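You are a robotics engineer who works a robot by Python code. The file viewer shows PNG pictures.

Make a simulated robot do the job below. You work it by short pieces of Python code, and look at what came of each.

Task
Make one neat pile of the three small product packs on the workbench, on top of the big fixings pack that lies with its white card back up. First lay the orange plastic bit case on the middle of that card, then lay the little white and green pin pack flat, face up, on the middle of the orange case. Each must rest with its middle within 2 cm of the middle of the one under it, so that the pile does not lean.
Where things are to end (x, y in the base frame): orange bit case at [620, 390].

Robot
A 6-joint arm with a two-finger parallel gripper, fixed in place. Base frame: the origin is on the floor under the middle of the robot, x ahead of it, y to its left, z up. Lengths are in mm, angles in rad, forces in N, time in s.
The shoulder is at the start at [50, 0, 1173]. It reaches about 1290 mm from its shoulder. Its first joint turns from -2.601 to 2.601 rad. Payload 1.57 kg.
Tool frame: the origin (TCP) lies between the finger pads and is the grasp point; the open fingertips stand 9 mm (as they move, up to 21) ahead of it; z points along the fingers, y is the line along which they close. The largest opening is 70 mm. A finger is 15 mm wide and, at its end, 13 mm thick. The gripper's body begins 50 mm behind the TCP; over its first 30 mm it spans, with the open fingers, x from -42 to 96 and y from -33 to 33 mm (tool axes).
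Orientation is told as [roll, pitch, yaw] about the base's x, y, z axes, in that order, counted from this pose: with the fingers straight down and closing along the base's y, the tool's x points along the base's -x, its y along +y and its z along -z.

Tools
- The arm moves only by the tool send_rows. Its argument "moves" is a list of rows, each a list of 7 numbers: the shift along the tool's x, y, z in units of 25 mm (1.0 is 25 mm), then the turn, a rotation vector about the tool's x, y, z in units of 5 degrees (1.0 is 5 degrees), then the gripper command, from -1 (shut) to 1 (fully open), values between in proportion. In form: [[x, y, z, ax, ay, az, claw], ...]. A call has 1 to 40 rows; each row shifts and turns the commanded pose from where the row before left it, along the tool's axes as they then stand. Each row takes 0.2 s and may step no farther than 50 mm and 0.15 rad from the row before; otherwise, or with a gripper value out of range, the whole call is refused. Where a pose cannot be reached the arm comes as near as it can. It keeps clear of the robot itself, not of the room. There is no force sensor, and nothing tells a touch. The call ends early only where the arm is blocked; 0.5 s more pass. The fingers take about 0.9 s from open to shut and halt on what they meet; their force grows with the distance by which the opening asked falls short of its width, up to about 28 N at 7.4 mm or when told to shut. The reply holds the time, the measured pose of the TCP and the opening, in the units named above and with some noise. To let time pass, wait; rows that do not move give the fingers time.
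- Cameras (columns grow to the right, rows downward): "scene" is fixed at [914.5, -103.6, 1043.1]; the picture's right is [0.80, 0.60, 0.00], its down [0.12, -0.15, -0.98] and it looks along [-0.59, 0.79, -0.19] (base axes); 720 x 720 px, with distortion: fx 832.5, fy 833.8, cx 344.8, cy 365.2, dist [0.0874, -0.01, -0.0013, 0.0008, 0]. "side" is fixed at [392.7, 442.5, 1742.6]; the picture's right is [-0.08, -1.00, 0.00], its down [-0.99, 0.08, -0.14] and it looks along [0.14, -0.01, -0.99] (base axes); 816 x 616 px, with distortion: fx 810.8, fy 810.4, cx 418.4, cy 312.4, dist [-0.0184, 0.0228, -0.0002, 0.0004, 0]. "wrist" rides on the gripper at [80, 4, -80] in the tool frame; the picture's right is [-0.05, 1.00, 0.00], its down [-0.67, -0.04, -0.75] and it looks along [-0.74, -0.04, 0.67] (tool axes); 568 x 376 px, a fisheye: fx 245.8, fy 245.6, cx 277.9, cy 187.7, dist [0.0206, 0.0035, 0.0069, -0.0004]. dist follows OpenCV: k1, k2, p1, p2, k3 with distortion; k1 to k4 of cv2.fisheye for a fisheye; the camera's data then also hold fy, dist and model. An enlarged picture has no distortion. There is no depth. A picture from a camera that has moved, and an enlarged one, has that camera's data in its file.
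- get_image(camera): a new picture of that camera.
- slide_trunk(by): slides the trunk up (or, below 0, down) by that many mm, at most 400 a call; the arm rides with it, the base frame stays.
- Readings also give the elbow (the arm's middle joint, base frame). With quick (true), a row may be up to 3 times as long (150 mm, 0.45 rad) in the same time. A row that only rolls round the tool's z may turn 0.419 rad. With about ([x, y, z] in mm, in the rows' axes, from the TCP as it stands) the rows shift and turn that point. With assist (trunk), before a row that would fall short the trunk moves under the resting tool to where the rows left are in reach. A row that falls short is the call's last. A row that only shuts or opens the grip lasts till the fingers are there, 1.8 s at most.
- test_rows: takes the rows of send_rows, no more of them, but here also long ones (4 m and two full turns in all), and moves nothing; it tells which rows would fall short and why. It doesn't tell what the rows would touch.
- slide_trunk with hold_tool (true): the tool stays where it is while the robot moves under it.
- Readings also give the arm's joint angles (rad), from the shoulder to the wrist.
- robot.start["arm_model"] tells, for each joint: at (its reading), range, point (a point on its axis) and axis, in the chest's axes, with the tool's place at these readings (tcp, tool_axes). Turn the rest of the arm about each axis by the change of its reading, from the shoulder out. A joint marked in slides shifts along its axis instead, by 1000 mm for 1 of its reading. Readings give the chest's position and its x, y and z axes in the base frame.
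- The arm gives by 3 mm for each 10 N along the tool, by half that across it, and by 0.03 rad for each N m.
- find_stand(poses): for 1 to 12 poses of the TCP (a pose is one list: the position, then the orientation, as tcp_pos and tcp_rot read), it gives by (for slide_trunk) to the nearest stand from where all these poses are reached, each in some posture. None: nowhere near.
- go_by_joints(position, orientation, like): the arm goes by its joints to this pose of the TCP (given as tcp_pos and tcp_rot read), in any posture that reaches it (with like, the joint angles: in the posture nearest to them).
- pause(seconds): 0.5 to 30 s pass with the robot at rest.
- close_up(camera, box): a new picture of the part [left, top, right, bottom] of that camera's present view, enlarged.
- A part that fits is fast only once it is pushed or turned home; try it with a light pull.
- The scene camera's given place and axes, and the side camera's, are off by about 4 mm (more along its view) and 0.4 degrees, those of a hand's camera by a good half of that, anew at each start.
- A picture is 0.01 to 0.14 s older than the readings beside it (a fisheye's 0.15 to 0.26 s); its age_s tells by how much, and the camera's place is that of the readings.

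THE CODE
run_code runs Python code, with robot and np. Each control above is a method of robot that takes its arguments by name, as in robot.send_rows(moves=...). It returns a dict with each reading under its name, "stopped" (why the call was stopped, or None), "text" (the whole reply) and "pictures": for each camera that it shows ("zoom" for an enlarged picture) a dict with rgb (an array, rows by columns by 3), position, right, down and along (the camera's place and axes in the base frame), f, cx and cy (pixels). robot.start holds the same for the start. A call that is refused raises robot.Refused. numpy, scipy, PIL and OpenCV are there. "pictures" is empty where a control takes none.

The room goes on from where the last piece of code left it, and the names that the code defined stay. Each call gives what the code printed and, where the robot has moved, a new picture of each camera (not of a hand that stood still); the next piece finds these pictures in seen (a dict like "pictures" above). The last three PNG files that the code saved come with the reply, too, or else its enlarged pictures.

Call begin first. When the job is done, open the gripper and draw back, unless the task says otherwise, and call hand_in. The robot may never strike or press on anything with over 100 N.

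Request:
begin()

```text
The code runs in /workdir/runs/start0.
clock: 0.0
tcp_pos: [54.1, 597.3, 987.1]
tcp_rot: [-0.001, 0.001, -0.001]
gripper_width: 69.5
joint angles: [-1.564, 0.0, 0.058, 0.058, 0.0, -1.571, 1.566]
elbow: [54.6, 496.4, 1175.0]
trunk travel left (down, up): [-668.0, 302.0]
chest position: [1.0, 0.6, 1172.6]
chest axes: [[1.0, 0.0, 0.0001], [0.0, 1.0, -0.0001], [-0.0001, 0.0001, 1.0]]
at 0 s; pictures: scene, wrist, side
```

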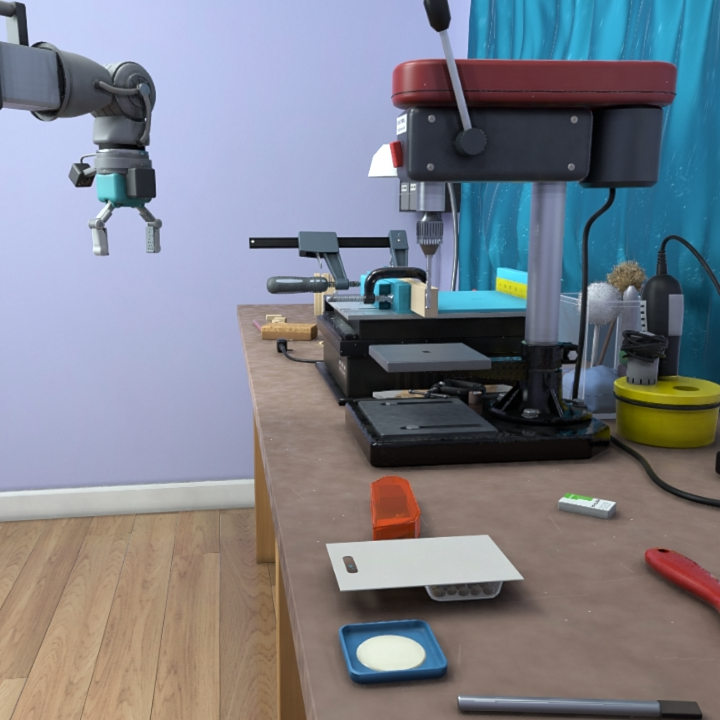

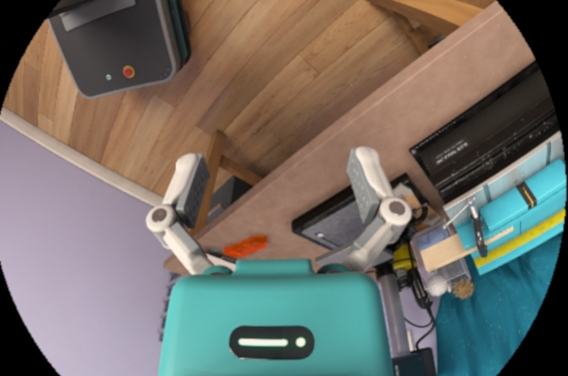

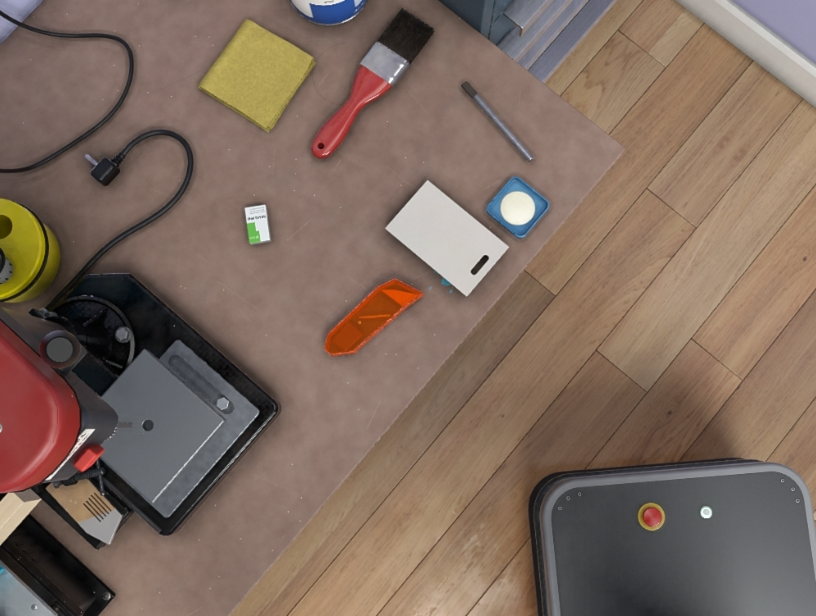

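```python
print(robot.start.keys())
for k,v in robot.start.items():
    if k!='pictures': print(k, v)
for k,v in robot.start['pictures'].items():
    print(k, {a:b for a,b in v.items() if a!='rgb'})
from PIL import Image
z1=robot.close_up(camera='side', box=[300,160,560,380])
z2=robot.close_up(camera='scene', box=[300,440,640,700])
z3=robot.close_up(camera='side', box=[210,180,310,270])
for z in (z1,z2,z3):
    print({a:b for a,b in z['pictures']['zoom'].items() if a!='rgb'}, z['pictures']['zoom']['rgb'].shape)
```

```text
dict_keys(['stopped', 'text', 'clock', 'tcp_pos', 'tcp_rot', 'gripper_width', 'joint angles', 'elbow', 'trunk travel left (down, up)', 'chest position', 'chest axes', 'pictures', 'arm_model'])
stopped None
text clock: 0.0
tcp_pos: [54.1, 597.3, 987.1]
tcp_rot: [-0.001, 0.001, -0.001]
gripper_width: 69.5
joint angles: [-1.564, 0.0, 0.058, 0.058, 0.0, -1.571, 1.566]
elbow: [54.6, 496.4, 1175.0]
trunk travel left (down, up): [-668.0, 302.0]
chest position: [1.0, 0.6, 1172.6]
chest axes: [[1.0, 0.0, 0.0001], [0.0, 1.0, -0.0001], [-0.0001, 0.0001, 1.0]]
clock 0.0
tcp_pos [54.1, 597.3, 987.1]
tcp_rot [-0.001, 0.001, -0.001]
gripper_width 69.5
joint angles [-1.564, 0.0, 0.058, 0.058, 0.0, -1.571, 1.566]
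elbow [54.6, 496.4, 1175.0]
trunk travel left (down, up) [-668.0, 302.0]
chest position [1.0, 0.6, 1172.6]
chest axes [[1.0, 0.0, 0.0001], [0.0, 1.0, -0.0001], [-0.0001, 0.0001, 1.0]]
arm_model {'at': [-1.56469, 0.0, 0.05812, 0.05812, -0.00035, -1.5701, 1.56469], 'range': [[-2.56563, 2.56563], [0.0, 0.0], [0.0, 0.31416], [0.0, 0.31416], [-2.86234, 2.86234], [-2.00713, 2.00713], [-3.00197, 3.00197]], 'point': [[50.1, -0.1, -109.9], [50.1, -0.1, 0.1], [52.7, 418.1, 0.2], [53.2, 496.3, 0.2], [53.2, 496.3, 0.2], [53.8, 596.3, 0.2], [53.8, 596.4, -64.8]], 'axis': [[-0.0001, 0.0001, -1.0], [0.0, 0.0, 0.0], [0.0061, 1.0, 0.0001], [0.0061, 1.0, 0.0001], [0.0061, 1.0, 0.0001], [1.0, -0.0061, 0.0003], [0.0003, 0.0008, -1.0]], 'slides': [False, False, True, True, False, False, False], 'tcp': [53.8, 596.4, -185.9], 'tool_axes': [[-1.0, 0.0001, -0.0003], [0.0001, 1.0, 0.0008], [0.0003, 0.0008, -1.0]]}
scene {'position': array([ 914.5, -103.6, 1043.1]), 'right': array([0.8013, 0.5982, 0.    ]), 'down': array([ 0.1151, -0.1541, -0.9813]), 'along': array([-0.5871,  0.7864, -0.1923]), 'f': 832.5, 'cx': 344.8, 'cy': 365.2, 'fy': 833.8, 'dist': array([ 0.0874, -0.01  , -0.0013,  0.0008,  0.    ]), 'model': 'radial', 'age_s': 0.106}
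wrist {'position': array([ -25. ,  599.2, 1066.8]), 'right': array([0.0532, 0.9986, 0.0014]), 'down': array([ 0.6655, -0.0366,  0.7456]), 'along': array([ 0.7446, -0.0387, -0.6664]), 'f': 245.8, 'cx': 277.9, 'cy': 187.7, 'fy': 245.6, 'dist': array([ 0.0206,  0.0035,  0.0069, -0.0004]), 'model': 'fisheye', 'age_s': 0.241}
side {'position': array([ 392.7,  442.5, 1742.6]), 'right': array([-0.0807, -0.9967,  0.    ]), 'down': array([-0.9866,  0.0798, -0.1423]), 'along': array([ 0.1418, -0.0115, -0.9898]), 'f': 810.8, 'cx': 418.4, 'cy': 312.4, 'fy': 810.4, 'dist': array([-0.0184,  0.0228, -0.0002,  0.0004,  0.    ]), 'model': 'radial', 'age_s': 0.109}
{'position': array([ 392.7,  442.5, 1742.6]), 'right': array([-0.0807, -0.9967,  0.    ]), 'down': array([-0.9866,  0.0798, -0.1423]), 'along': array([ 0.1418, -0.0115, -0.9898]), 'f': 2252.4, 'cx': 375.8, 'cy': 423.9, 'age_s': 0.109} (612, 816, 3)
{'position': array([ 914.5, -103.6, 1043.1]), 'right': array([0.8013, 0.5982, 0.    ]), 'down': array([ 0.1151, -0.1541, -0.9813]), 'along': array([-0.5871,  0.7864, -0.1923]), 'f': 1781.4, 'cx': 95.7, 'cy': -72.6, 'age_s': 0.106} (720, 720, 3)
{'position': array([ 392.7,  442.5, 1742.6]), 'right': array([-0.0807, -0.9967,  0.    ]), 'down': array([-0.9866,  0.0798, -0.1423]), 'along': array([ 0.1418, -0.0115, -0.9898]), 'f': 5500.8, 'cx': 1484.1, 'cy': 899.7, 'age_s': 0.109} (612, 816, 3)
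at 0 s; pictures: 002_zoom.png, 003_zoom.png, 004_zoom.png
```

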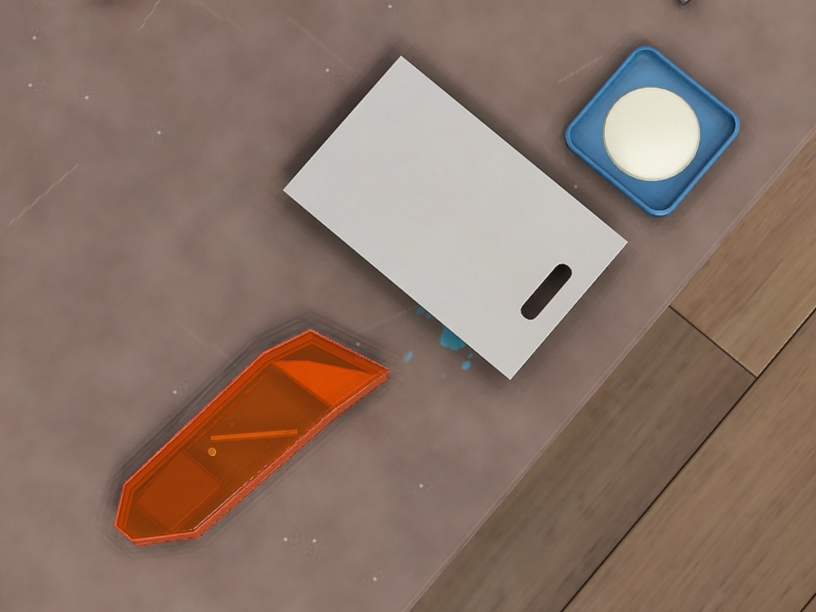

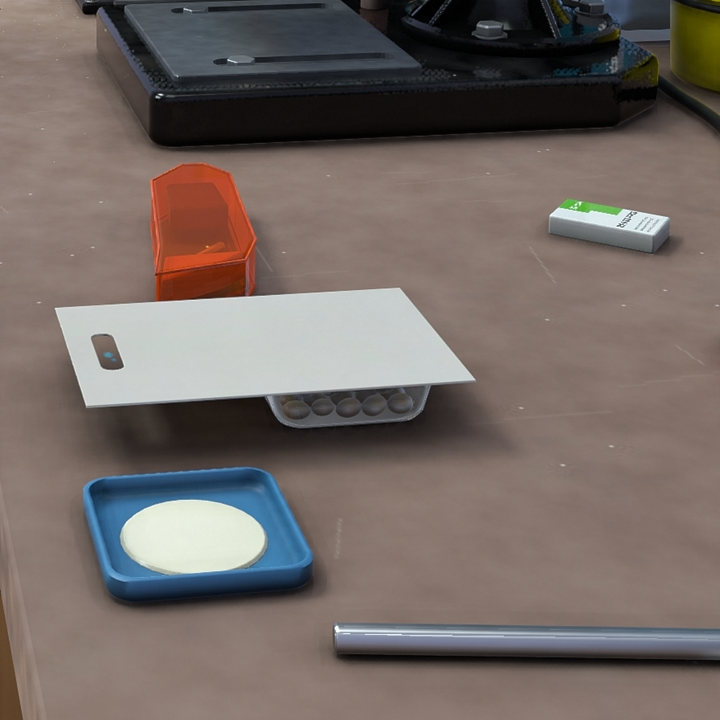

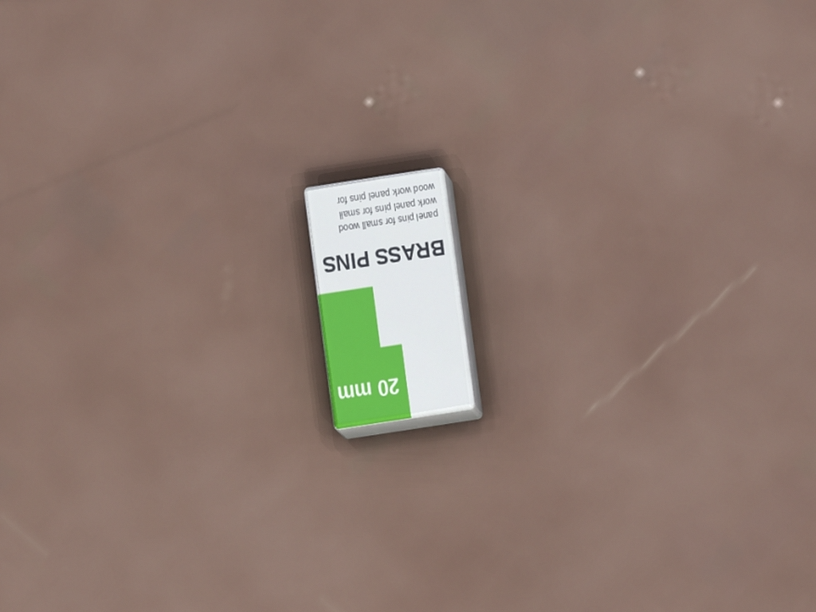

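```python
import cv2
def ray(c,u,v):
    if 'dist' in c and c.get('model')=='fisheye':
        K=np.array([[c['f'],0,c['cx']],[0,c.get('fy',c['f']),c['cy']],[0,0,1.]])
        p=cv2.fisheye.undistortPoints(np.array([[[u,v]]],float),K,np.array(c['dist'],float))[0,0]
    elif 'dist' in c:
        K=np.array([[c['f'],0,c['cx']],[0,c.get('fy',c['f']),c['cy']],[0,0,1.]])
        p=cv2.undistortPoints(np.array([[[u,v]]],float),K,np.array(c['dist'],float))[0,0]
    else:
        p=np.array([(u-c['cx'])/c['f'],(v-c['cy'])/c['f']])
    d=np.array(c['right'])*p[0]+np.array(c['down'])*p[1]+np.array(c['along'])
    return np.array(c['position'],float), d/np.linalg.norm(d)
def onz(c,u,v,z):
    o,d=ray(c,u,v); return o+d*(z-o[2])/d[2]
def tri(*obs):
    A=np.zeros((3,3));b=np.zeros(3);rs=[]
    for c,u,v in obs:
        o,d=ray(c,u,v);M=np.eye(3)-np.outer(d,d);A+=M;b+=M@o;rs.append((o,M))
    p=np.linalg.solve(A,b)
    return p,[round(float(np.linalg.norm(M@(p-o))),1) for o,M in rs]
def proj(c,p):
    q=np.array(p,float)-c['position']
    x=np.array([q@c['right'],q@c['down'],q@c['along']])
    if 'dist' in c:
        K=np.array([[c['f'],0,c['cx']],[0,c.get('fy',c['f']),c['cy']],[0,0,1.]])
        if c.get('model')=='fisheye':
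            return cv2.fisheye.projectPoints(x.reshape(1,1,3),np.zeros(3),np.zeros(3),K,np.array(c['dist'],float))[0][0,0]
        return cv2.projectPoints(x.reshape(1,1,3),np.zeros(3),np.zeros(3),K,np.array(c['dist'],float))[0][0,0]
    return np.array([c['cx']+c['f']*x[0]/x[2],c['cy']+c['f']*x[1]/x[2]])
np.set_printoptions(precision=1,suppress=True)
Z1,Z2,Z3=[z['pictures']['zoom'] for z in (z1,z2,z3)]
card=[]
for a,b in [((401.5,56),(475.5,380)),((283,190),(400,288)),((510.5,379.5),(55,308)),((628,242),(86,406.5))]:
    p,e=tri((Z1,*a),(Z2,*b));print('card',p,e);card.append(p)
card=np.array(card);print(card.mean(0),[np.linalg.norm(card[i]-card[i-1]) for i in range(4)])
for a,b in [((305,187),(671,217)),((444,168),(654,235)),((474,406),(549,215)),((335,428),(565,199))]:
    print('pin',*tri((Z3,*a),(Z2,*b)))
for a,b in [((311,330),(247,262)),((389,371),(157,274)),((116,525),(208,165)),((133,542),(185,164)),((265,352),(256,240))]:
    print('case',*tri((Z1,*a),(Z2,*b)))
z4=robot.close_up(camera='scene', box=[345,455,465,575])
z5=robot.close_up(camera='side', box=[310,265,440,365])
z6=robot.close_up(camera='scene', box=[410,530,530,650])
```

```text
card [690.3 406.3 786.3] [1.3, 1.3]
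card [634.3 462.6 785.7] [1.6, 1.6]
card [543.4 371.2 785.7] [1.3, 1.3]
card [599.5 315.1 786.1] [1.2, 1.2]
[616.9 388.8 785.9] [np.float64(128.69844025788953), np.float64(79.37099110499412), np.float64(128.89532452540232), np.float64(79.36222914964523)]
pin [677.4 633.2 772.5] [1.9, 1.9]
pin [679.  607.9 772.3] [1.9, 1.9]
pin [634.2 604.6 772.3] [2.2, 2.2]
pin [631.7 629.7 772. ] [2.7, 2.7]
case [572.2 455.2 783.3] [1.4, 1.4]
case [551.7 423.2 783.8] [1.1, 1.1]
case [494.9 545.1 782.6] [1.0, 1.0]
case [486.9 538.2 783.3] [1.0, 1.0]
case [563.8 475.6 784.1] [1.6, 1.6]
at 0 s; pictures: 005_zoom.png, 006_zoom.png, 007_zoom.png
```

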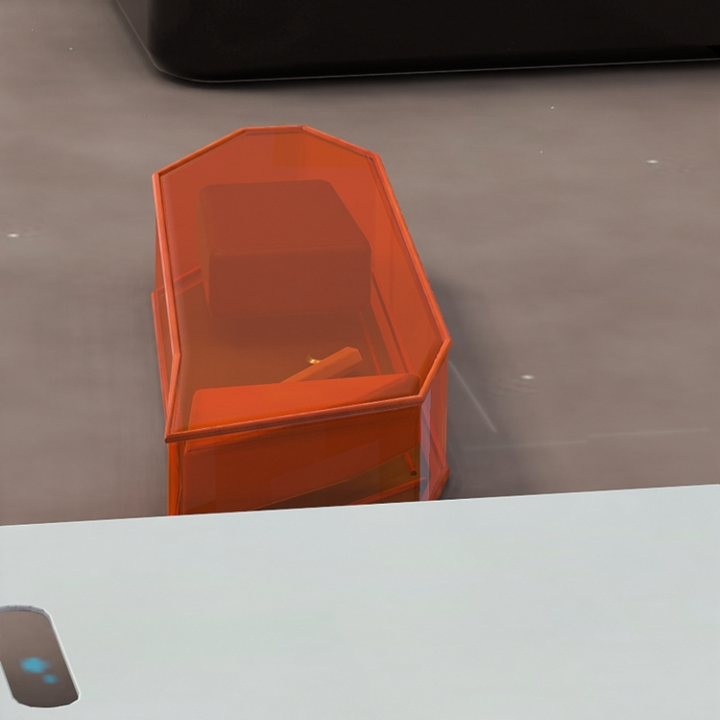

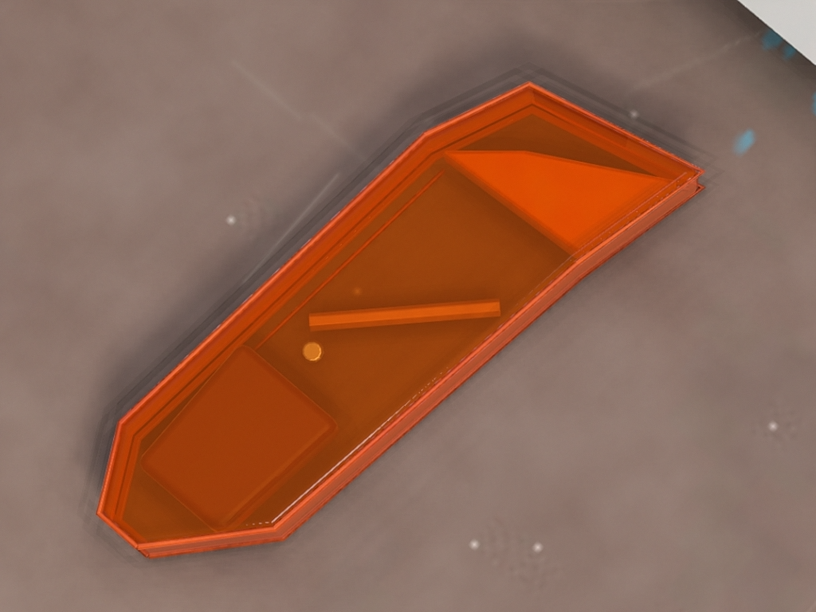

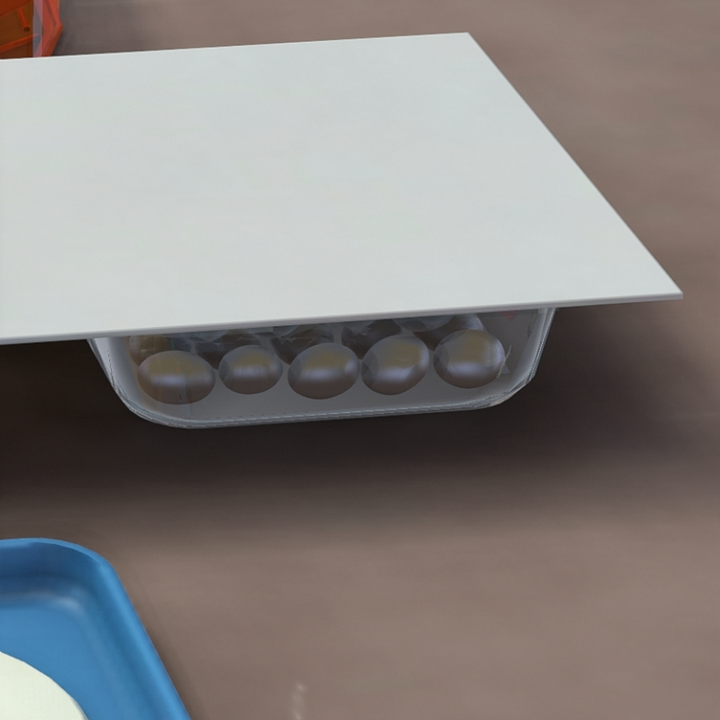

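```python
Z4,Z5,Z6=[z['pictures']['zoom'] for z in (z4,z5,z6)]
# specks
for a,b in [((231,220),(527,377)),((474,545),(13,235))]:
    print('speck',*tri((Z5,*a),(Z4,*b)))
for a,b in [((529,84),(421,399)),((701,173),(166,438)),((426,133),(449,341)),((120,424),(376,154)),((99,514),(302,127)),((139,547),(243,129)),((278,531),(155,175)),((577,260),(177,357))]:
    print('case',*tri((Z5,*a),(Z4,*b)))
print('dot',*tri((Z5,312,351),(Z4,313,360)))
print('rod',*tri((Z5,499,309),(Z4,270,388)),*tri((Z5,310,322),(Z4,355,355)))
print('pinbot',*tri((Z3,482,417),(Z2,549,234)))
for zt in (758,760,762):
    print(zt,[onz(Z6,u,v,zt) for u,v in [(165,426),(190,428),(490,406)]])
print([onz(Z6,u,v,785) for u,v in [(0,343),(682,298)]])
```

```text
speck [552.7 517.1 763.3] [1.9, 1.9]
speck [484.3 474.6 782.9] [1.0, 1.0]
case [571.8 455.4 783.9] [1.6, 1.6]
case [551.4 423.1 783.8] [1.6, 1.6]
case [563.5 476.3 784.1] [1.7, 1.7]
case [511.  539.7 783.7] [1.9, 1.9]
case [493.7 544.9 783.3] [2.0, 2.0]
case [486.9 537.7 783.5] [1.7, 1.7]
case [488.1 510.8 783.4] [1.4, 1.4]
case [536.  448.5 783.9] [1.9, 1.9]
dot [524.5 502.4 764.1] [2.4, 2.4]
rod [533.2 467.7 771.9] [3.0, 3.0] [530.7 502.8 766.1] [1.5, 1.5]
pinbot [634.3 604.8 763.5] [2.0, 2.0]
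758 [array([630.1, 389.8, 758. ]), array([632.8, 391.1, 758. ]), array([659.3, 418.1, 758. ])]
760 [array([632.1, 386.3, 760. ]), array([634.8, 387.7, 760. ]), array([661.1, 414.4, 760. ])]
762 [array([634.1, 382.9, 762. ]), array([636.8, 384.2, 762. ]), array([662.9, 410.8, 762. ])]
[array([631.7, 349.3, 785. ]), array([688.9, 406.4, 785. ])]
at 0 s; pictures: none, as the robot has not moved
```

```python
S=robot.start['pictures']['scene'];D=robot.start['pictures']['side']
print('knob',*tri((D,60,349),(S,436,10)))
print('switch',*tri((D,88,457),(S,396,154)))
print('base corner',*tri((D,278,405),(S,373,447)))
print('table corner',*tri((D,222,420),(S,387,362)))
print('table corner2',*tri((D,146,350),(S,491,360)))
print('tray',onz(D,518,207,770),'brush',onz(D,320,148,775))
from scipy.spatial.transform import Rotation as R
R0=np.diag([-1.,1,-1])
def rotm(rpy): return R.from_euler('xyz',rpy).as_matrix()@R0
C=np.array([[571.8,455.4],[563.5,476.3],[511,539.7],[493.7,544.9],[486.9,537.7],[488.1,510.8],[536,448.5],[551.4,423.1]])
a=np.array([np.cos(np.radians(128.6)),np.sin(np.radians(128.6))]);b=np.array([a[1],-a[0]])
print(C@a,C@b)
m=cv2.moments(C.astype(np.float32));cc=np.array([m['m10'],m['m01']])/m['m00'];print('centroid',cc,cc@a,cc@b)
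print(cv2.minAreaRect(C.astype(np.float32)))
print(robot.find_stand(poses=[[527,488,775,0,0,np.radians(-51.4)],[623,395,800,0,0,np.radians(45)],[655,619,770,0,0,0],[623,395,950,0,0,np.radians(45)]])['text'])
```

```text
knob [ 457.9  664.8 1227.3] [4.0, 4.0]
switch [ 388.5  702.1 1094.8] [3.7, 3.7]
base corner [430.3 601.8 787.4] [4.0, 4.0]
table corner [415.7 648.4 870.7] [3.8, 3.8]
table corner2 [498.9 728.6 870. ] [1.8, 1.8]
tray [653.3 297.9 770. ] brush [747.1 536.5 775. ]
[ -0.8  20.7 103.  117.8 116.5  94.7  16.1 -13.3] [731.  737.5 736.1 725.8 716.  700.1 698.7 694.9]
centroid [528.6 488. ] 51.583479929756464 717.5527260663379
((529.2188720703125, 488.81341552734375), (40.94678497314453, 132.53070068359375), 35.82096481323242)
by: None
at 0 s; pictures: scene, wrist, side
```

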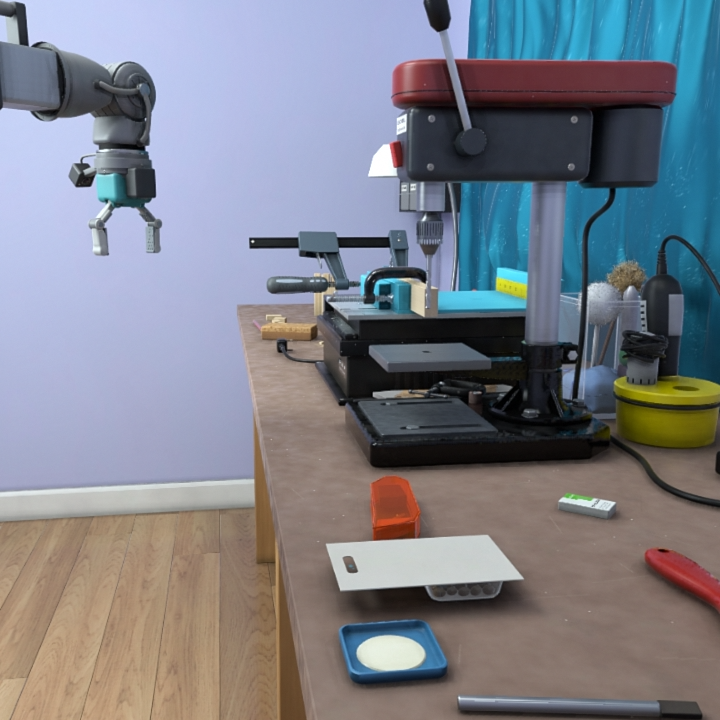

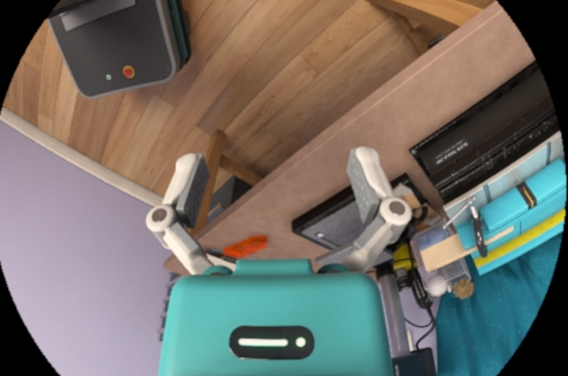

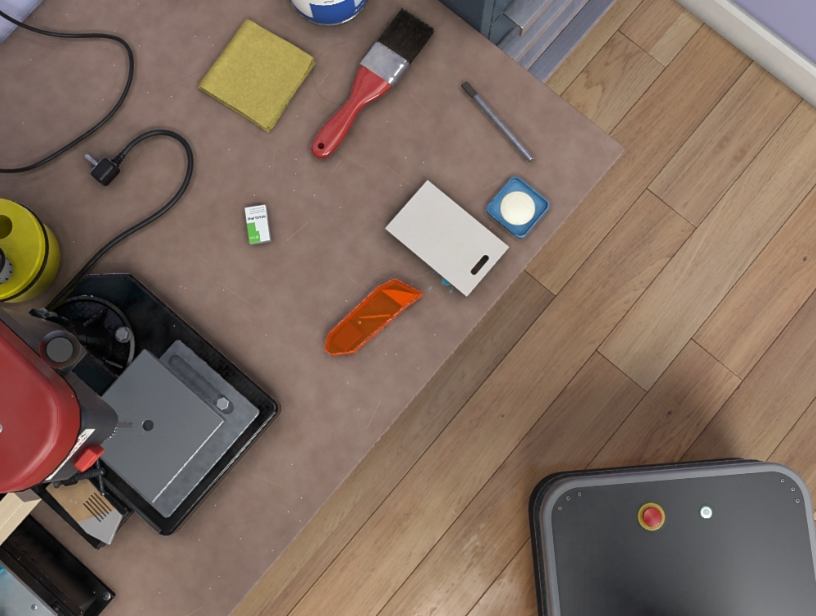

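```python
st={'pos':np.array(robot.start['tcp_pos']),'rot':np.array(robot.start['tcp_rot']),'grip':1.0}
def upd(r):
    st['pos']=np.array(r['tcp_pos'],float);st['rot']=np.array(r['tcp_rot'],float);st['last']=r
    print('pos',st['pos'],'rot',np.round(np.degrees(st['rot']),1),'w',r['gripper_width'],'stopped',r['stopped'],'trunk',r.get('trunk travel left (down, up)'),'t',r['clock'])
    return r
def mkrows(pos,rpy,grip=None,step=25,astep=0.1,p0=None,r0=None):
    p0=st['pos'] if p0 is None else np.array(p0,float); Ra=rotm(st['rot'] if r0 is None else r0); Rb=rotm(rpy)
    g=st['grip'] if grip is None else grip
    d=np.array(pos,float)-p0
    rv=R.from_matrix(Ra.T@Rb).as_rotvec()
    n=int(max(1,np.ceil(np.linalg.norm(d)/step),np.ceil(np.linalg.norm(rv)/astep)))
    rows=[];Rc=Ra
    for i in range(n):
        s=Rc.T@(d/n)/25
        rows.append([*map(float,s),*map(float,np.degrees(rv/n)/5),float(g)])
        Rc=Rc@R.from_rotvec(rv/n).as_matrix()
    return rows
def go(pos,yaw=None,grip=None,step=25,astep=0.1,rpy=None,**kw):
    if rpy is None: rpy=[0,0,np.radians(yaw)]
    rows=mkrows(pos,rpy,grip,step,astep)
    if grip is not None: st['grip']=grip
    for i in range(0,len(rows),40):
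        r=robot.send_rows(moves=rows[i:i+40],**kw)
        if r['stopped']: break
    upd(r)
    if r['stopped']: print(r['text'])
    return r
print(robot.test_rows(moves=mkrows([420,430,987],[0,0,np.radians(-51.4)]))['text'])
for dz in (-10,-30,-60,-100,30,60):
    print(dz,robot.test_rows(moves=mkrows(st['pos']+[0,0,dz],[0,0,0],step=10))['text'])
```

```text
would fall short: row 16 (row 16: the arm can't take that pose from this posture; short by 12.0 mm and 0.035 rad; another posture of the arm reaches the last pose; with assist the robot looks for a place from which the rows are in reach)
-10 would fall short: row 1 (row 1: the arm can't take that pose from this posture; short by 10.0 mm and 0.0 rad; no clear posture reaches the last pose from here; with assist the robot looks for a place from which the rows are in reach)
-30 would fall short: row 1, 2, 3 (row 1: the arm can't take that pose from this posture; short by 10.0 mm and 0.0 rad; no clear posture reaches the last pose from here; with assist the robot looks for a place from which the rows are in reach)
-60 would fall short: row 1, 2, 3, 4, 5, 6 (row 1: the arm can't take that pose from this posture; short by 10.0 mm and 0.0 rad; no clear posture reaches the last pose from here; with assist the robot looks for a place from which the rows are in reach)
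-100 would fall short: row 1, 2, 3, 4, 5, 6, 7, 8, 9, 10 (row 1: the arm can't take that pose from this posture; short by 10.0 mm and 0.0 rad; the last pose is in reach with the trunk moved by -100.0 mm; with assist the robot looks for a place from which the rows are in reach)
30 would fall short: row 1, 2, 3 (row 1: the arm can't take that pose from this posture; short by 10.0 mm and 0.0 rad; no clear posture reaches the last pose from here; with assist the robot looks for a place from which the rows are in reach)
60 would fall short: row 1, 2, 3, 4, 5, 6 (row 1: the arm can't take that pose from this posture; short by 10.0 mm and 0.0 rad; no clear posture reaches the last pose from here; with assist the robot looks for a place from which the rows are in reach)
at 0 s; pictures: scene, wrist, side
```

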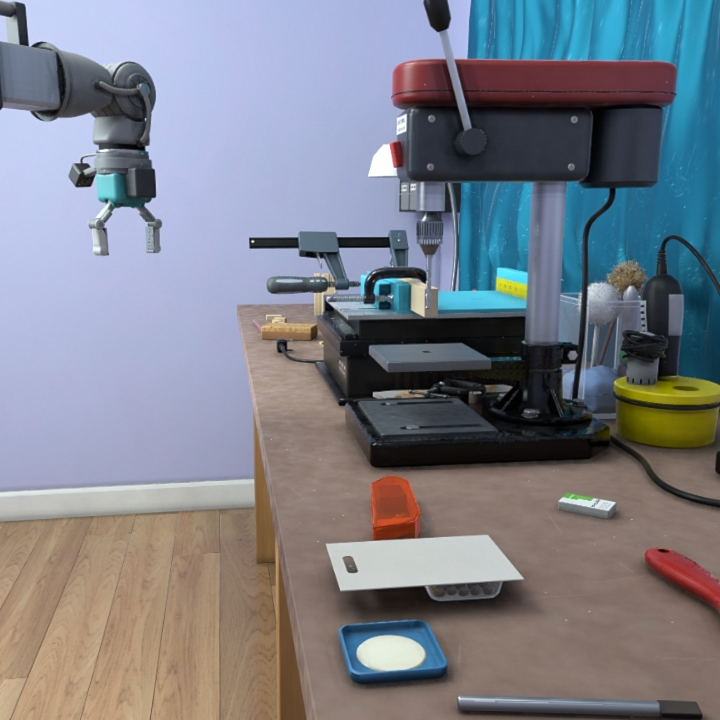

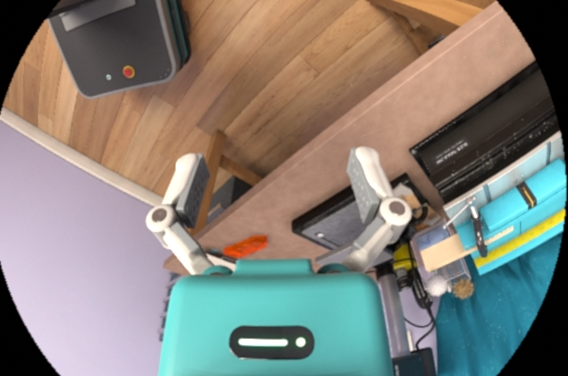

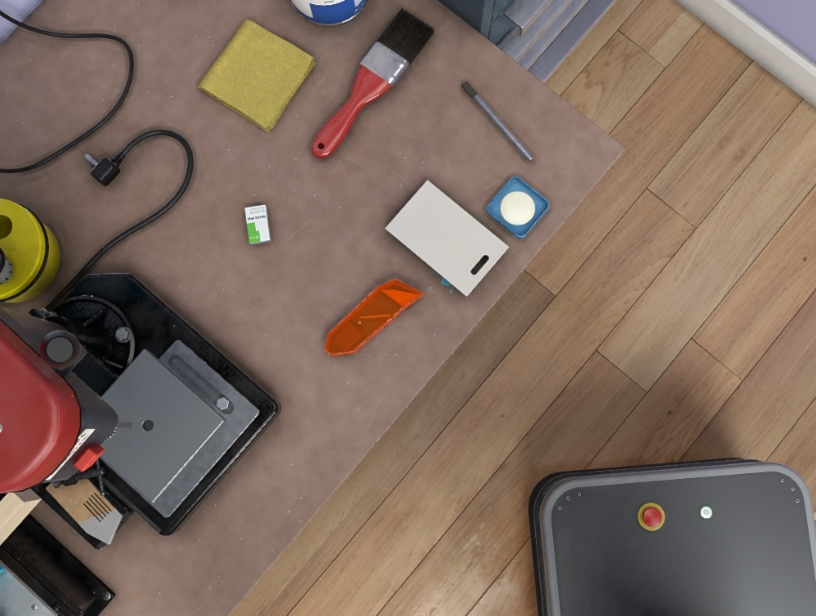

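```python
for p,y in [([420,430],0),([420,430],-40),([420,430],-51.4),([470,450],-51.4),([528,488],-51.4),([528,488],0),([528,488],45),([623,395],45),([623,395],-135),([655,619],0),([655,619],-90)]:
    rows=mkrows([*p,st['pos'][2]],[0,0,np.radians(y)])
    print(p,y,len(rows),robot.test_rows(moves=rows)['text'])
```

```text
[420, 430] 0 17 would fall short: row 16 (row 16: the arm can't take that pose from this posture; short by 12.0 mm and 0.0 rad; another posture of the arm reaches the last pose; with assist the robot looks for a place from which the rows are in reach)
[420, 430] -40 17 would fall short: row 16 (row 16: the arm can't take that pose from this posture; short by 12.0 mm and 0.017 rad; another posture of the arm reaches the last pose; with assist the robot looks for a place from which the rows are in reach)
[420, 430] -51.4 17 would fall short: row 16 (row 16: the arm can't take that pose from this posture; short by 12.0 mm and 0.035 rad; another posture of the arm reaches the last pose; with assist the robot looks for a place from which the rows are in reach)
[470, 450] -51.4 18 would fall short: row 16 (row 16: the arm can't take that pose from this posture; short by 13.0 mm and 0.017 rad; another posture of the arm reaches the last pose; with assist the robot looks for a place from which the rows are in reach)
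[528, 488] -51.4 20 would fall short: row 16 (row 16: the arm can't take that pose from this posture; short by 12.0 mm and 0.017 rad; another posture of the arm reaches the last pose; with assist the robot looks for a place from which the rows are in reach)
[528, 488] 0 20 would fall short: row 16 (row 16: the arm can't take that pose from this posture; short by 13.0 mm and 0.0 rad; another posture of the arm reaches the last pose; with assist the robot looks for a place from which the rows are in reach)
[528, 488] 45 20 would fall short: row 16 (row 16: the arm can't take that pose from this posture; short by 13.0 mm and 0.017 rad; another posture of the arm reaches the last pose; with assist the robot looks for a place from which the rows are in reach)
[623, 395] 45 25 would fall short: row 16 (row 16: the arm can't take that pose from this posture; short by 12.0 mm and 0.017 rad; another posture of the arm reaches the last pose; with assist the robot looks for a place from which the rows are in reach)
[623, 395] -135 25 would fall short: row 16 (row 16: the arm can't take that pose from this posture; short by 12.0 mm and 0.052 rad; another posture of the arm reaches the last pose; with assist the robot looks for a place from which the rows are in reach)
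[655, 619] 0 25 would fall short: row 16 (row 16: the arm can't take that pose from this posture; short by 13.0 mm and 0.0 rad; another posture of the arm reaches the last pose; with assist the robot looks for a place from which the rows are in reach)
[655, 619] -90 25 would fall short: row 16 (row 16: the arm can't take that pose from this posture; short by 13.0 mm and 0.035 rad; another posture of the arm reaches the last pose; with assist the robot looks for a place from which the rows are in reach)
at 0 s; pictures: scene, wrist, side
```

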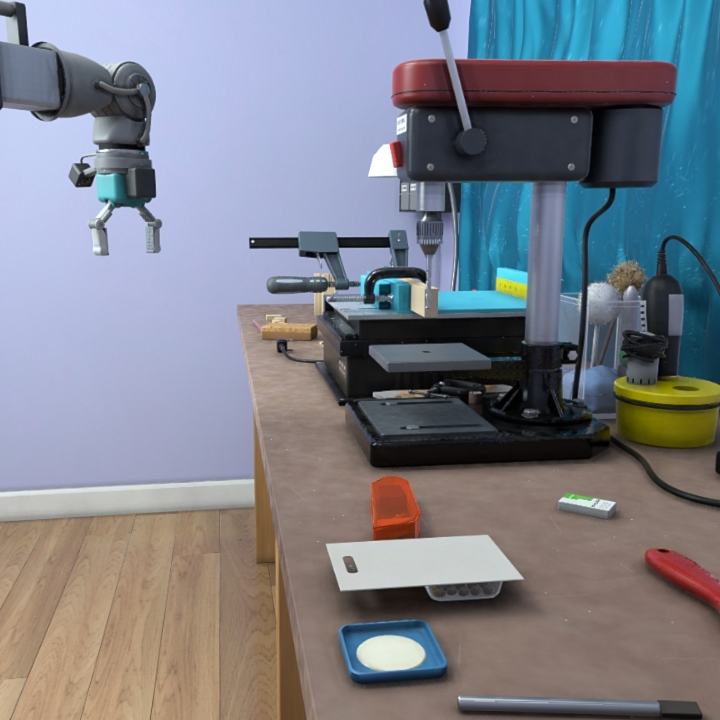

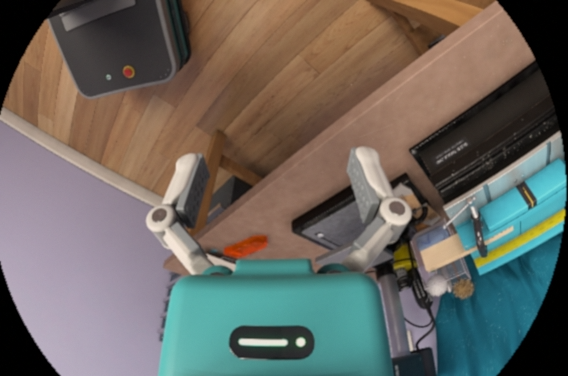

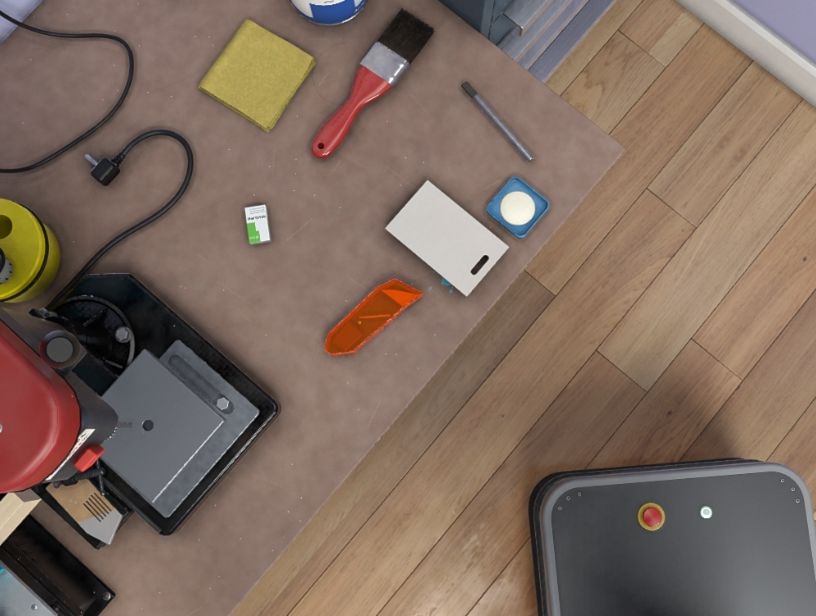

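```python
z=st['pos'][2]
r=go([280,500,z],-25)
r=go([500,440,z],-51.4)
print(r['text'])
```

```text
pos [277.7 498.6 986.8] rot [  0.3   0.3 -24.9] w 69.5 stopped None trunk [-668.0, 302.0] t 2.6
pos [334.5 483.2 986.6] rot [ -0.2  -0.1 -31.4] w 69.5 stopped None trunk [-668.0, 302.0] t 3.7
clock: 3.7
tcp_pos: [334.5, 483.2, 986.6]
tcp_rot: [-0.003, -0.001, -0.548]
gripper_width: 69.5
joint angles: [-1.038, 0.0, 0.04, 0.04, -0.002, -1.573, 1.587]
elbow: [285.0, 394.9, 1174.0]
out of reach, approached as far as the arm can: row 3 (row 3: the arm can't take that pose from this posture; short by 13.0 mm and 0.017 rad)
joints allow a turn about the tool's z of: [1.396, -4.538]
trunk travel left (down, up): [-668.0, 302.0]
chest position: [1.0, 0.6, 1172.6]
chest axes: [[1.0, 0.0, 0.0001], [0.0, 1.0, -0.0001], [-0.0001, 0.0001, 1.0]]
at 4 s; pictures: scene, wrist, side
```

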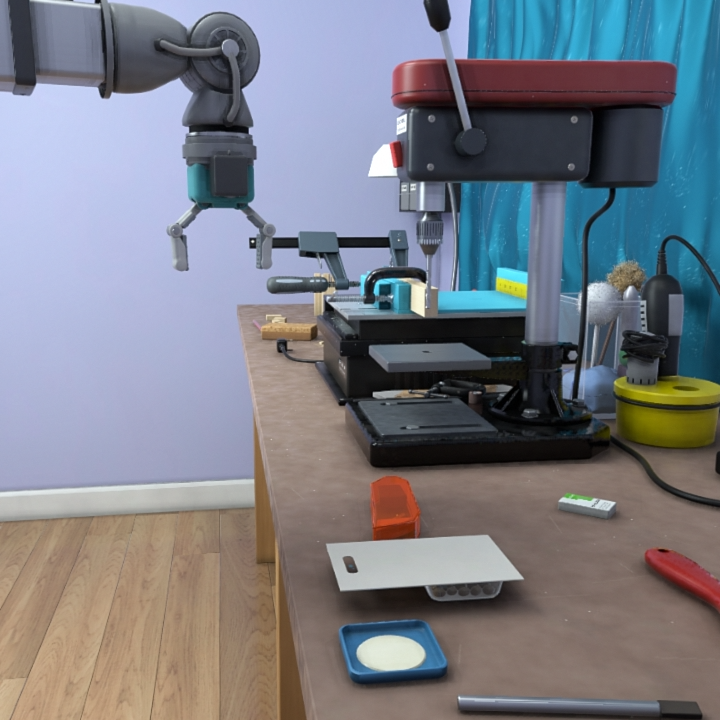

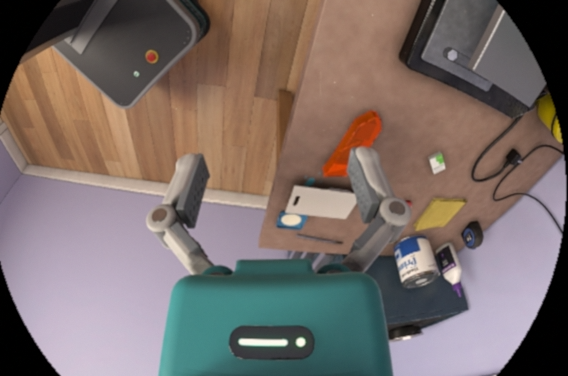

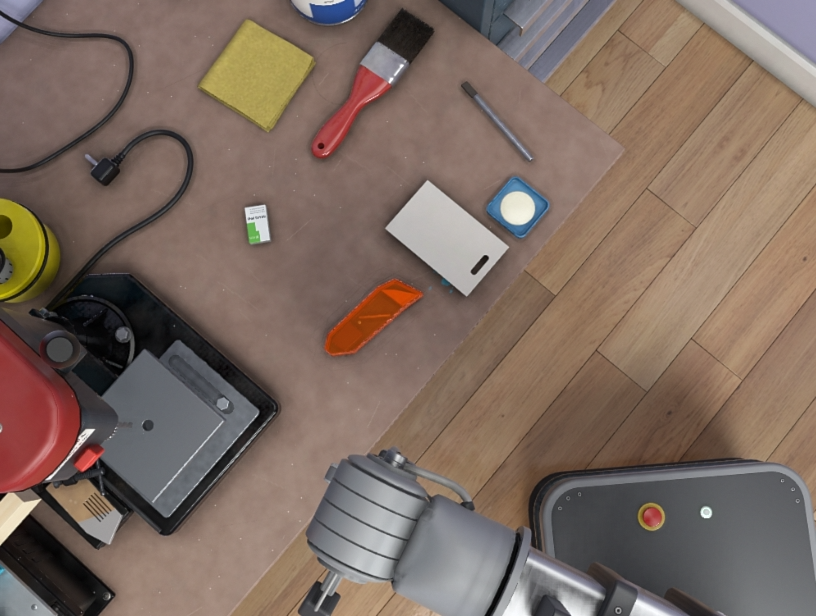

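```python
def flatrows(xy,yaw,grip=None,step=25,astep=0.1):
    g=st['grip'] if grip is None else grip
    y0=st['rot'][2]; dy=np.radians(yaw)-y0
    d=np.array([xy[0]-st['pos'][0],xy[1]-st['pos'][1],0])
    n=int(max(1,np.ceil(np.linalg.norm(d)/step),np.ceil(abs(dy)/astep)))
    rows=[]
    for i in range(n):
        s=rotm([0,0,y0+dy*i/n]).T@(d/n)/25
        rows.append([float(s[0]),float(s[1]),0.,0.,0.,float(-np.degrees(dy/n)/5),float(g)])
    return rows
for p,y in [([500,440],-51.4),([528,488],-51.4),([655,619],0),([700,200],0)]:
    rows=flatrows(p,y)
    print(p,y,len(rows),robot.test_rows(moves=rows)['text'])
for dz in (-1,-.6,-.4,-.2,0,.2,.4,.6,1):
    print(dz,[robot.test_rows(moves=[[x,y,dz/25,0,0,0,1]])['text'][:22] for x,y in [(0,0),(-8,0),(0,8),(8,0)]])
```

```text
[500, 440] -51.4 7 every row is in reach
[528, 488] -51.4 8 would fall short: row 8 (row 8: the arm can't take that pose from this posture; short by 13.0 mm and 0.017 rad; no clear posture reaches the last pose from here; with assist the robot looks for a place from which the rows are in reach)
[655, 619] 0 14 would fall short: row 8 (row 8: the arm can't take that pose from this posture; short by 13.0 mm and 0.017 rad; no clear posture reaches the last pose from here; with assist the robot looks for a place from which the rows are in reach)
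[700, 200] 0 19 would fall short: row 8, 16 (row 8: the arm can't take that pose from this posture; short by 13.0 mm and 0.017 rad; no clear posture reaches the last pose from here; with assist the robot looks for a place from which the rows are in reach)
-1 ['every row is in reach', 'would fall short: row ', 'would fall short: row ', 'would fall short: row ']
-0.6 ['every row is in reach', 'would fall short: row ', 'would fall short: row ', 'would fall short: row ']
-0.4 ['every row is in reach', 'would fall short: row ', 'would fall short: row ', 'would fall short: row ']
-0.2 ['every row is in reach', 'would fall short: row ', 'would fall short: row ', 'every row is in reach']
0 ['every row is in reach', 'would fall short: row ', 'would fall short: row ', 'would fall short: row ']
0.2 ['every row is in reach', 'every row is in reach', 'every row is in reach', 'every row is in reach']
0.4 ['every row is in reach', 'every row is in reach', 'every row is in reach', 'every row is in reach']
0.6 ['every row is in reach', 'every row is in reach', 'every row is in reach', 'every row is in reach']
1 ['every row is in reach', 'every row is in reach', 'every row is in reach', 'every row is in reach']
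at 4 s; pictures: scene, wrist, side
```

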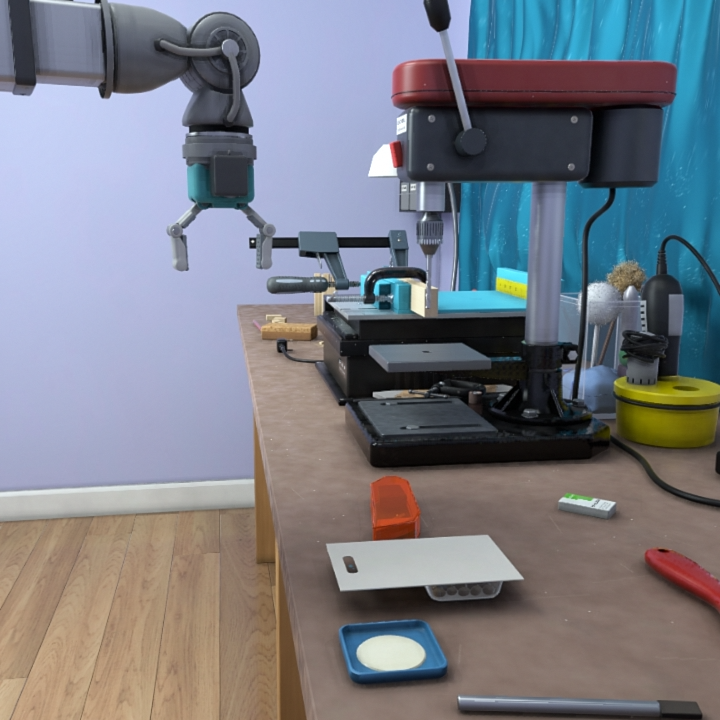

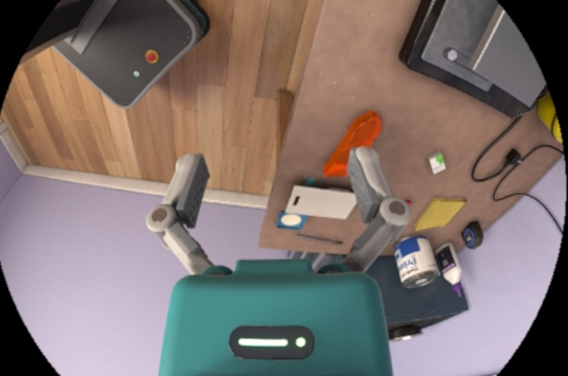

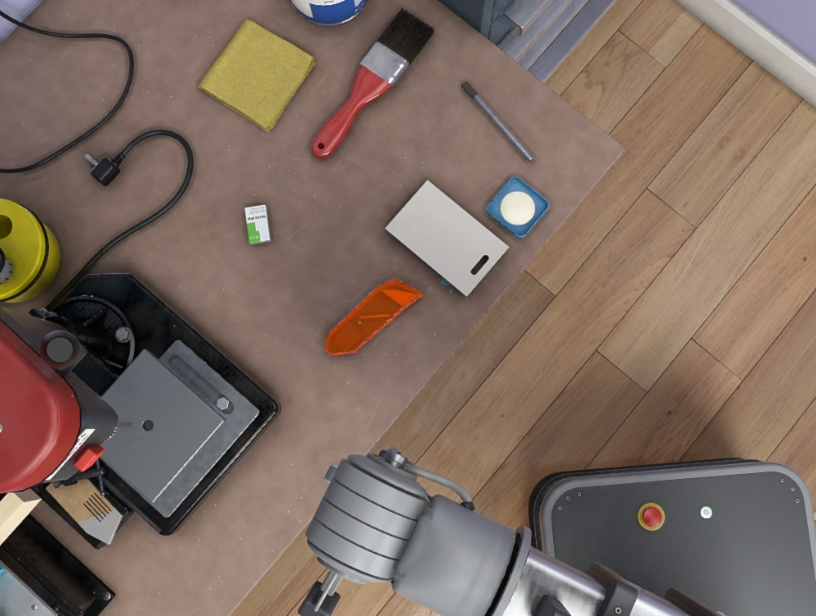

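```python
def ok(rows): return robot.test_rows(moves=rows)['text'].startswith('every')
print([(dz,ok([[0,0,dz/25,0,0,0,1],[-8,0,0,0,0,0,1]])) for dz in (0.5,1,1.5,2,2.5,3,4,6)])
def mv(xy,yaw,grip=None,step=25,astep=0.1):
    base=flatrows(xy,yaw,grip,step,astep)
    for dz in (0,0.4,-0.4,0.8,-0.8,1.2,-1.2):
        rows=[list(q) for q in base]
        for q in rows: q[2]=dz/25/len(rows)
        if ok(rows): break
    else:
        print('no feasible rows',robot.test_rows(moves=base)['text']);return None
    if grip is not None: st['grip']=grip
    r=robot.send_rows(moves=rows)
    print('dz',dz,end=' ');upd(r)
    if 'out of reach' in r['text'] or r['stopped']: print(r['text'])
    return r
r=mv([500,470],-51.4)
r=mv([528.6,488],-51.4)
print(r['text'])
```

```text
[(0.5, True), (1, True), (1.5, True), (2, True), (2.5, True), (3, True), (4, False), (6, False)]
dz 0 pos [394.6 479.  986.5] rot [ -0.1   0.1 -38.3] w 69.5 stopped None trunk [-668.0, 302.0] t 4.7
clock: 4.7
tcp_pos: [394.6, 479.0, 986.5]
tcp_rot: [-0.001, 0.001, -0.669]
gripper_width: 69.5
joint angles: [-0.946, 0.0, 0.056, 0.056, 0.002, -1.573, 1.618]
elbow: [336.4, 396.5, 1172.6]
out of reach, approached as far as the arm can: row 3 (row 3: the arm can't take that pose from this posture; short by 12.0 mm and 0.017 rad)
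joints allow a turn about the tool's z of: [1.396, -4.538]
trunk travel left (down, up): [-668.0, 302.0]
chest position: [1.1, 0.5, 1172.6]
chest axes: [[1.0, 0.0, -0.0001], [0.0, 1.0, 0.0], [0.0001, 0.0, 1.0]]
dz 0 pos [528.9 486.1 986.7] rot [ -0.2   0.1 -51.8] w 69.5 stopped None trunk [-668.0, 302.0] t 6.3
clock: 6.3
tcp_pos: [528.9, 486.1, 986.7]
tcp_rot: [-0.003, 0.001, -0.904]
gripper_width: 69.5
joint angles: [-0.792, 0.0, 0.101, 0.101, 0.002, -1.571, 1.696]
elbow: [461.7, 416.2, 1170.7]
joints allow a turn about the tool's z of: [1.222, -4.712]
trunk travel left (down, up): [-668.0, 302.0]
chest position: [0.9, 0.6, 1172.6]
chest axes: [[1.0, 0.0, 0.0001], [0.0, 1.0, -0.0001], [-0.0001, 0.0001, 1.0]]
at 6 s; pictures: scene, wrist, side
```

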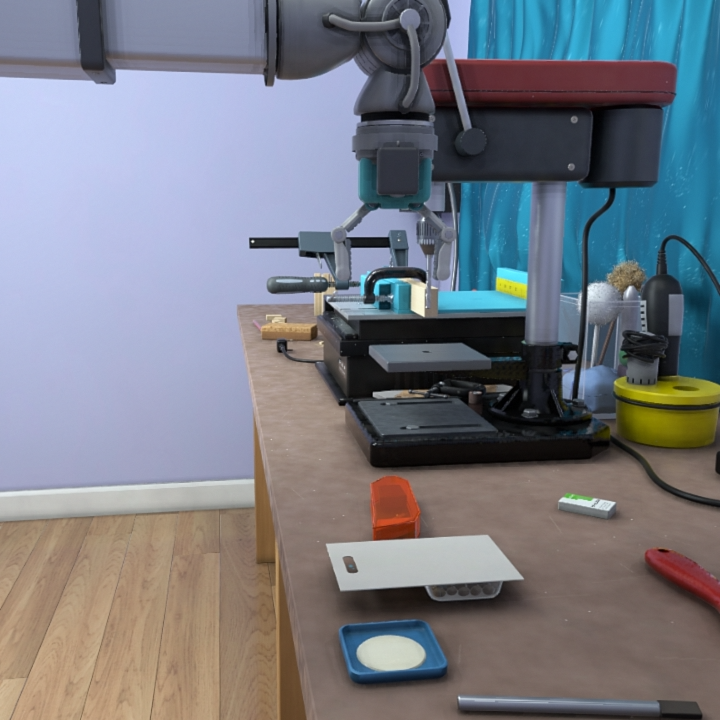

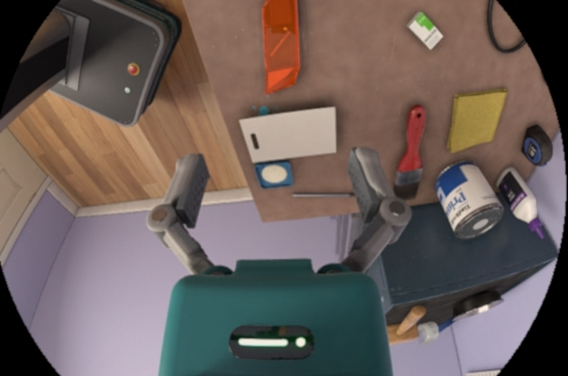

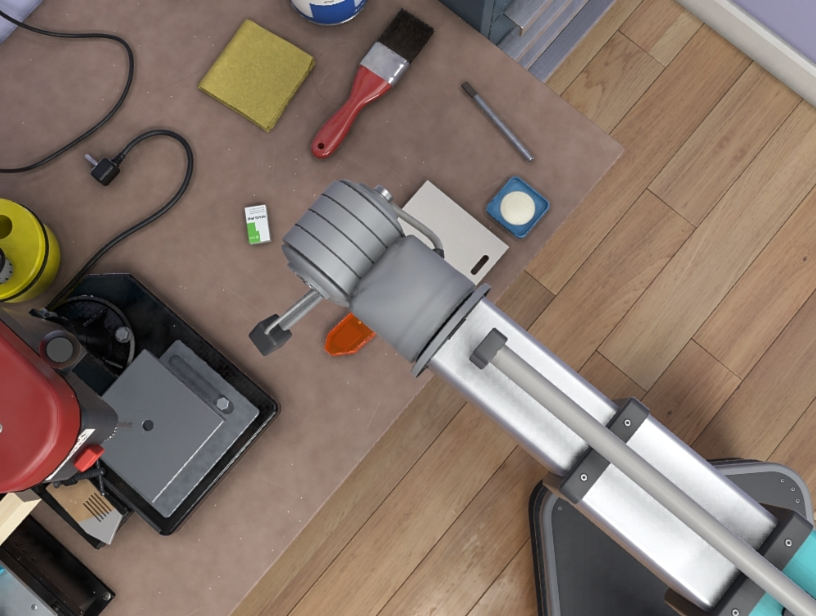

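```python
def mv(xy,yaw,grip=None,step=25,astep=0.1):
    base=flatrows(xy,yaw,grip,step,astep)
    good=[]
    for dz in (-1.5,-1,-.5,0,.5,1,1.5,2,2.5,3):
        rows=[list(q) for q in base]; rows[0][2]=dz/25
        if ok(rows): good.append(dz)
    if not good:
        print('no feasible rows',robot.test_rows(moves=base)['text']);return None
    dz=good[len(good)//2]
    rows=[list(q) for q in base]; rows[0][2]=dz/25
    if grip is not None: st['grip']=grip
    r=robot.send_rows(moves=rows)
    print('dz',dz,good,end=' ');upd(r)
    if 'out of reach' in r['text'] or r['stopped']: print(r['text'])
    return r
def tz(z):
    r=robot.slide_trunk(by=float(z-st['pos'][2]));upd(r)
    if r['stopped']: print(r['text'])
    return r
r=tz(860)
print(r['text'])
W1=robot.get_image(camera='wrist')['pictures']['wrist']
w=robot.close_up(camera='wrist',box=[180,0,400,190])
```

```text
pos [529.3 487.  860.2] rot [ -0.1   0.1 -51.8] w 69.5 stopped None trunk [-541.0, 429.0] t 8.3
clock: 8.3
tcp_pos: [529.3, 487.0, 860.2]
tcp_rot: [-0.001, 0.001, -0.904]
gripper_width: 69.5
joint angles: [-0.792, 0.0, 0.101, 0.101, 0.002, -1.571, 1.696]
elbow: [459.2, 416.9, 1049.2]
trunk travel left (down, up): [-541.0, 429.0]
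chest position: [0.5, -0.8, 1046.5]
chest axes: [[1.0, 0.0, -0.0001], [0.0, 1.0, -0.0001], [0.0001, 0.0001, 1.0]]
at 8 s; pictures: scene, wrist, side, 089_zoom.png
```

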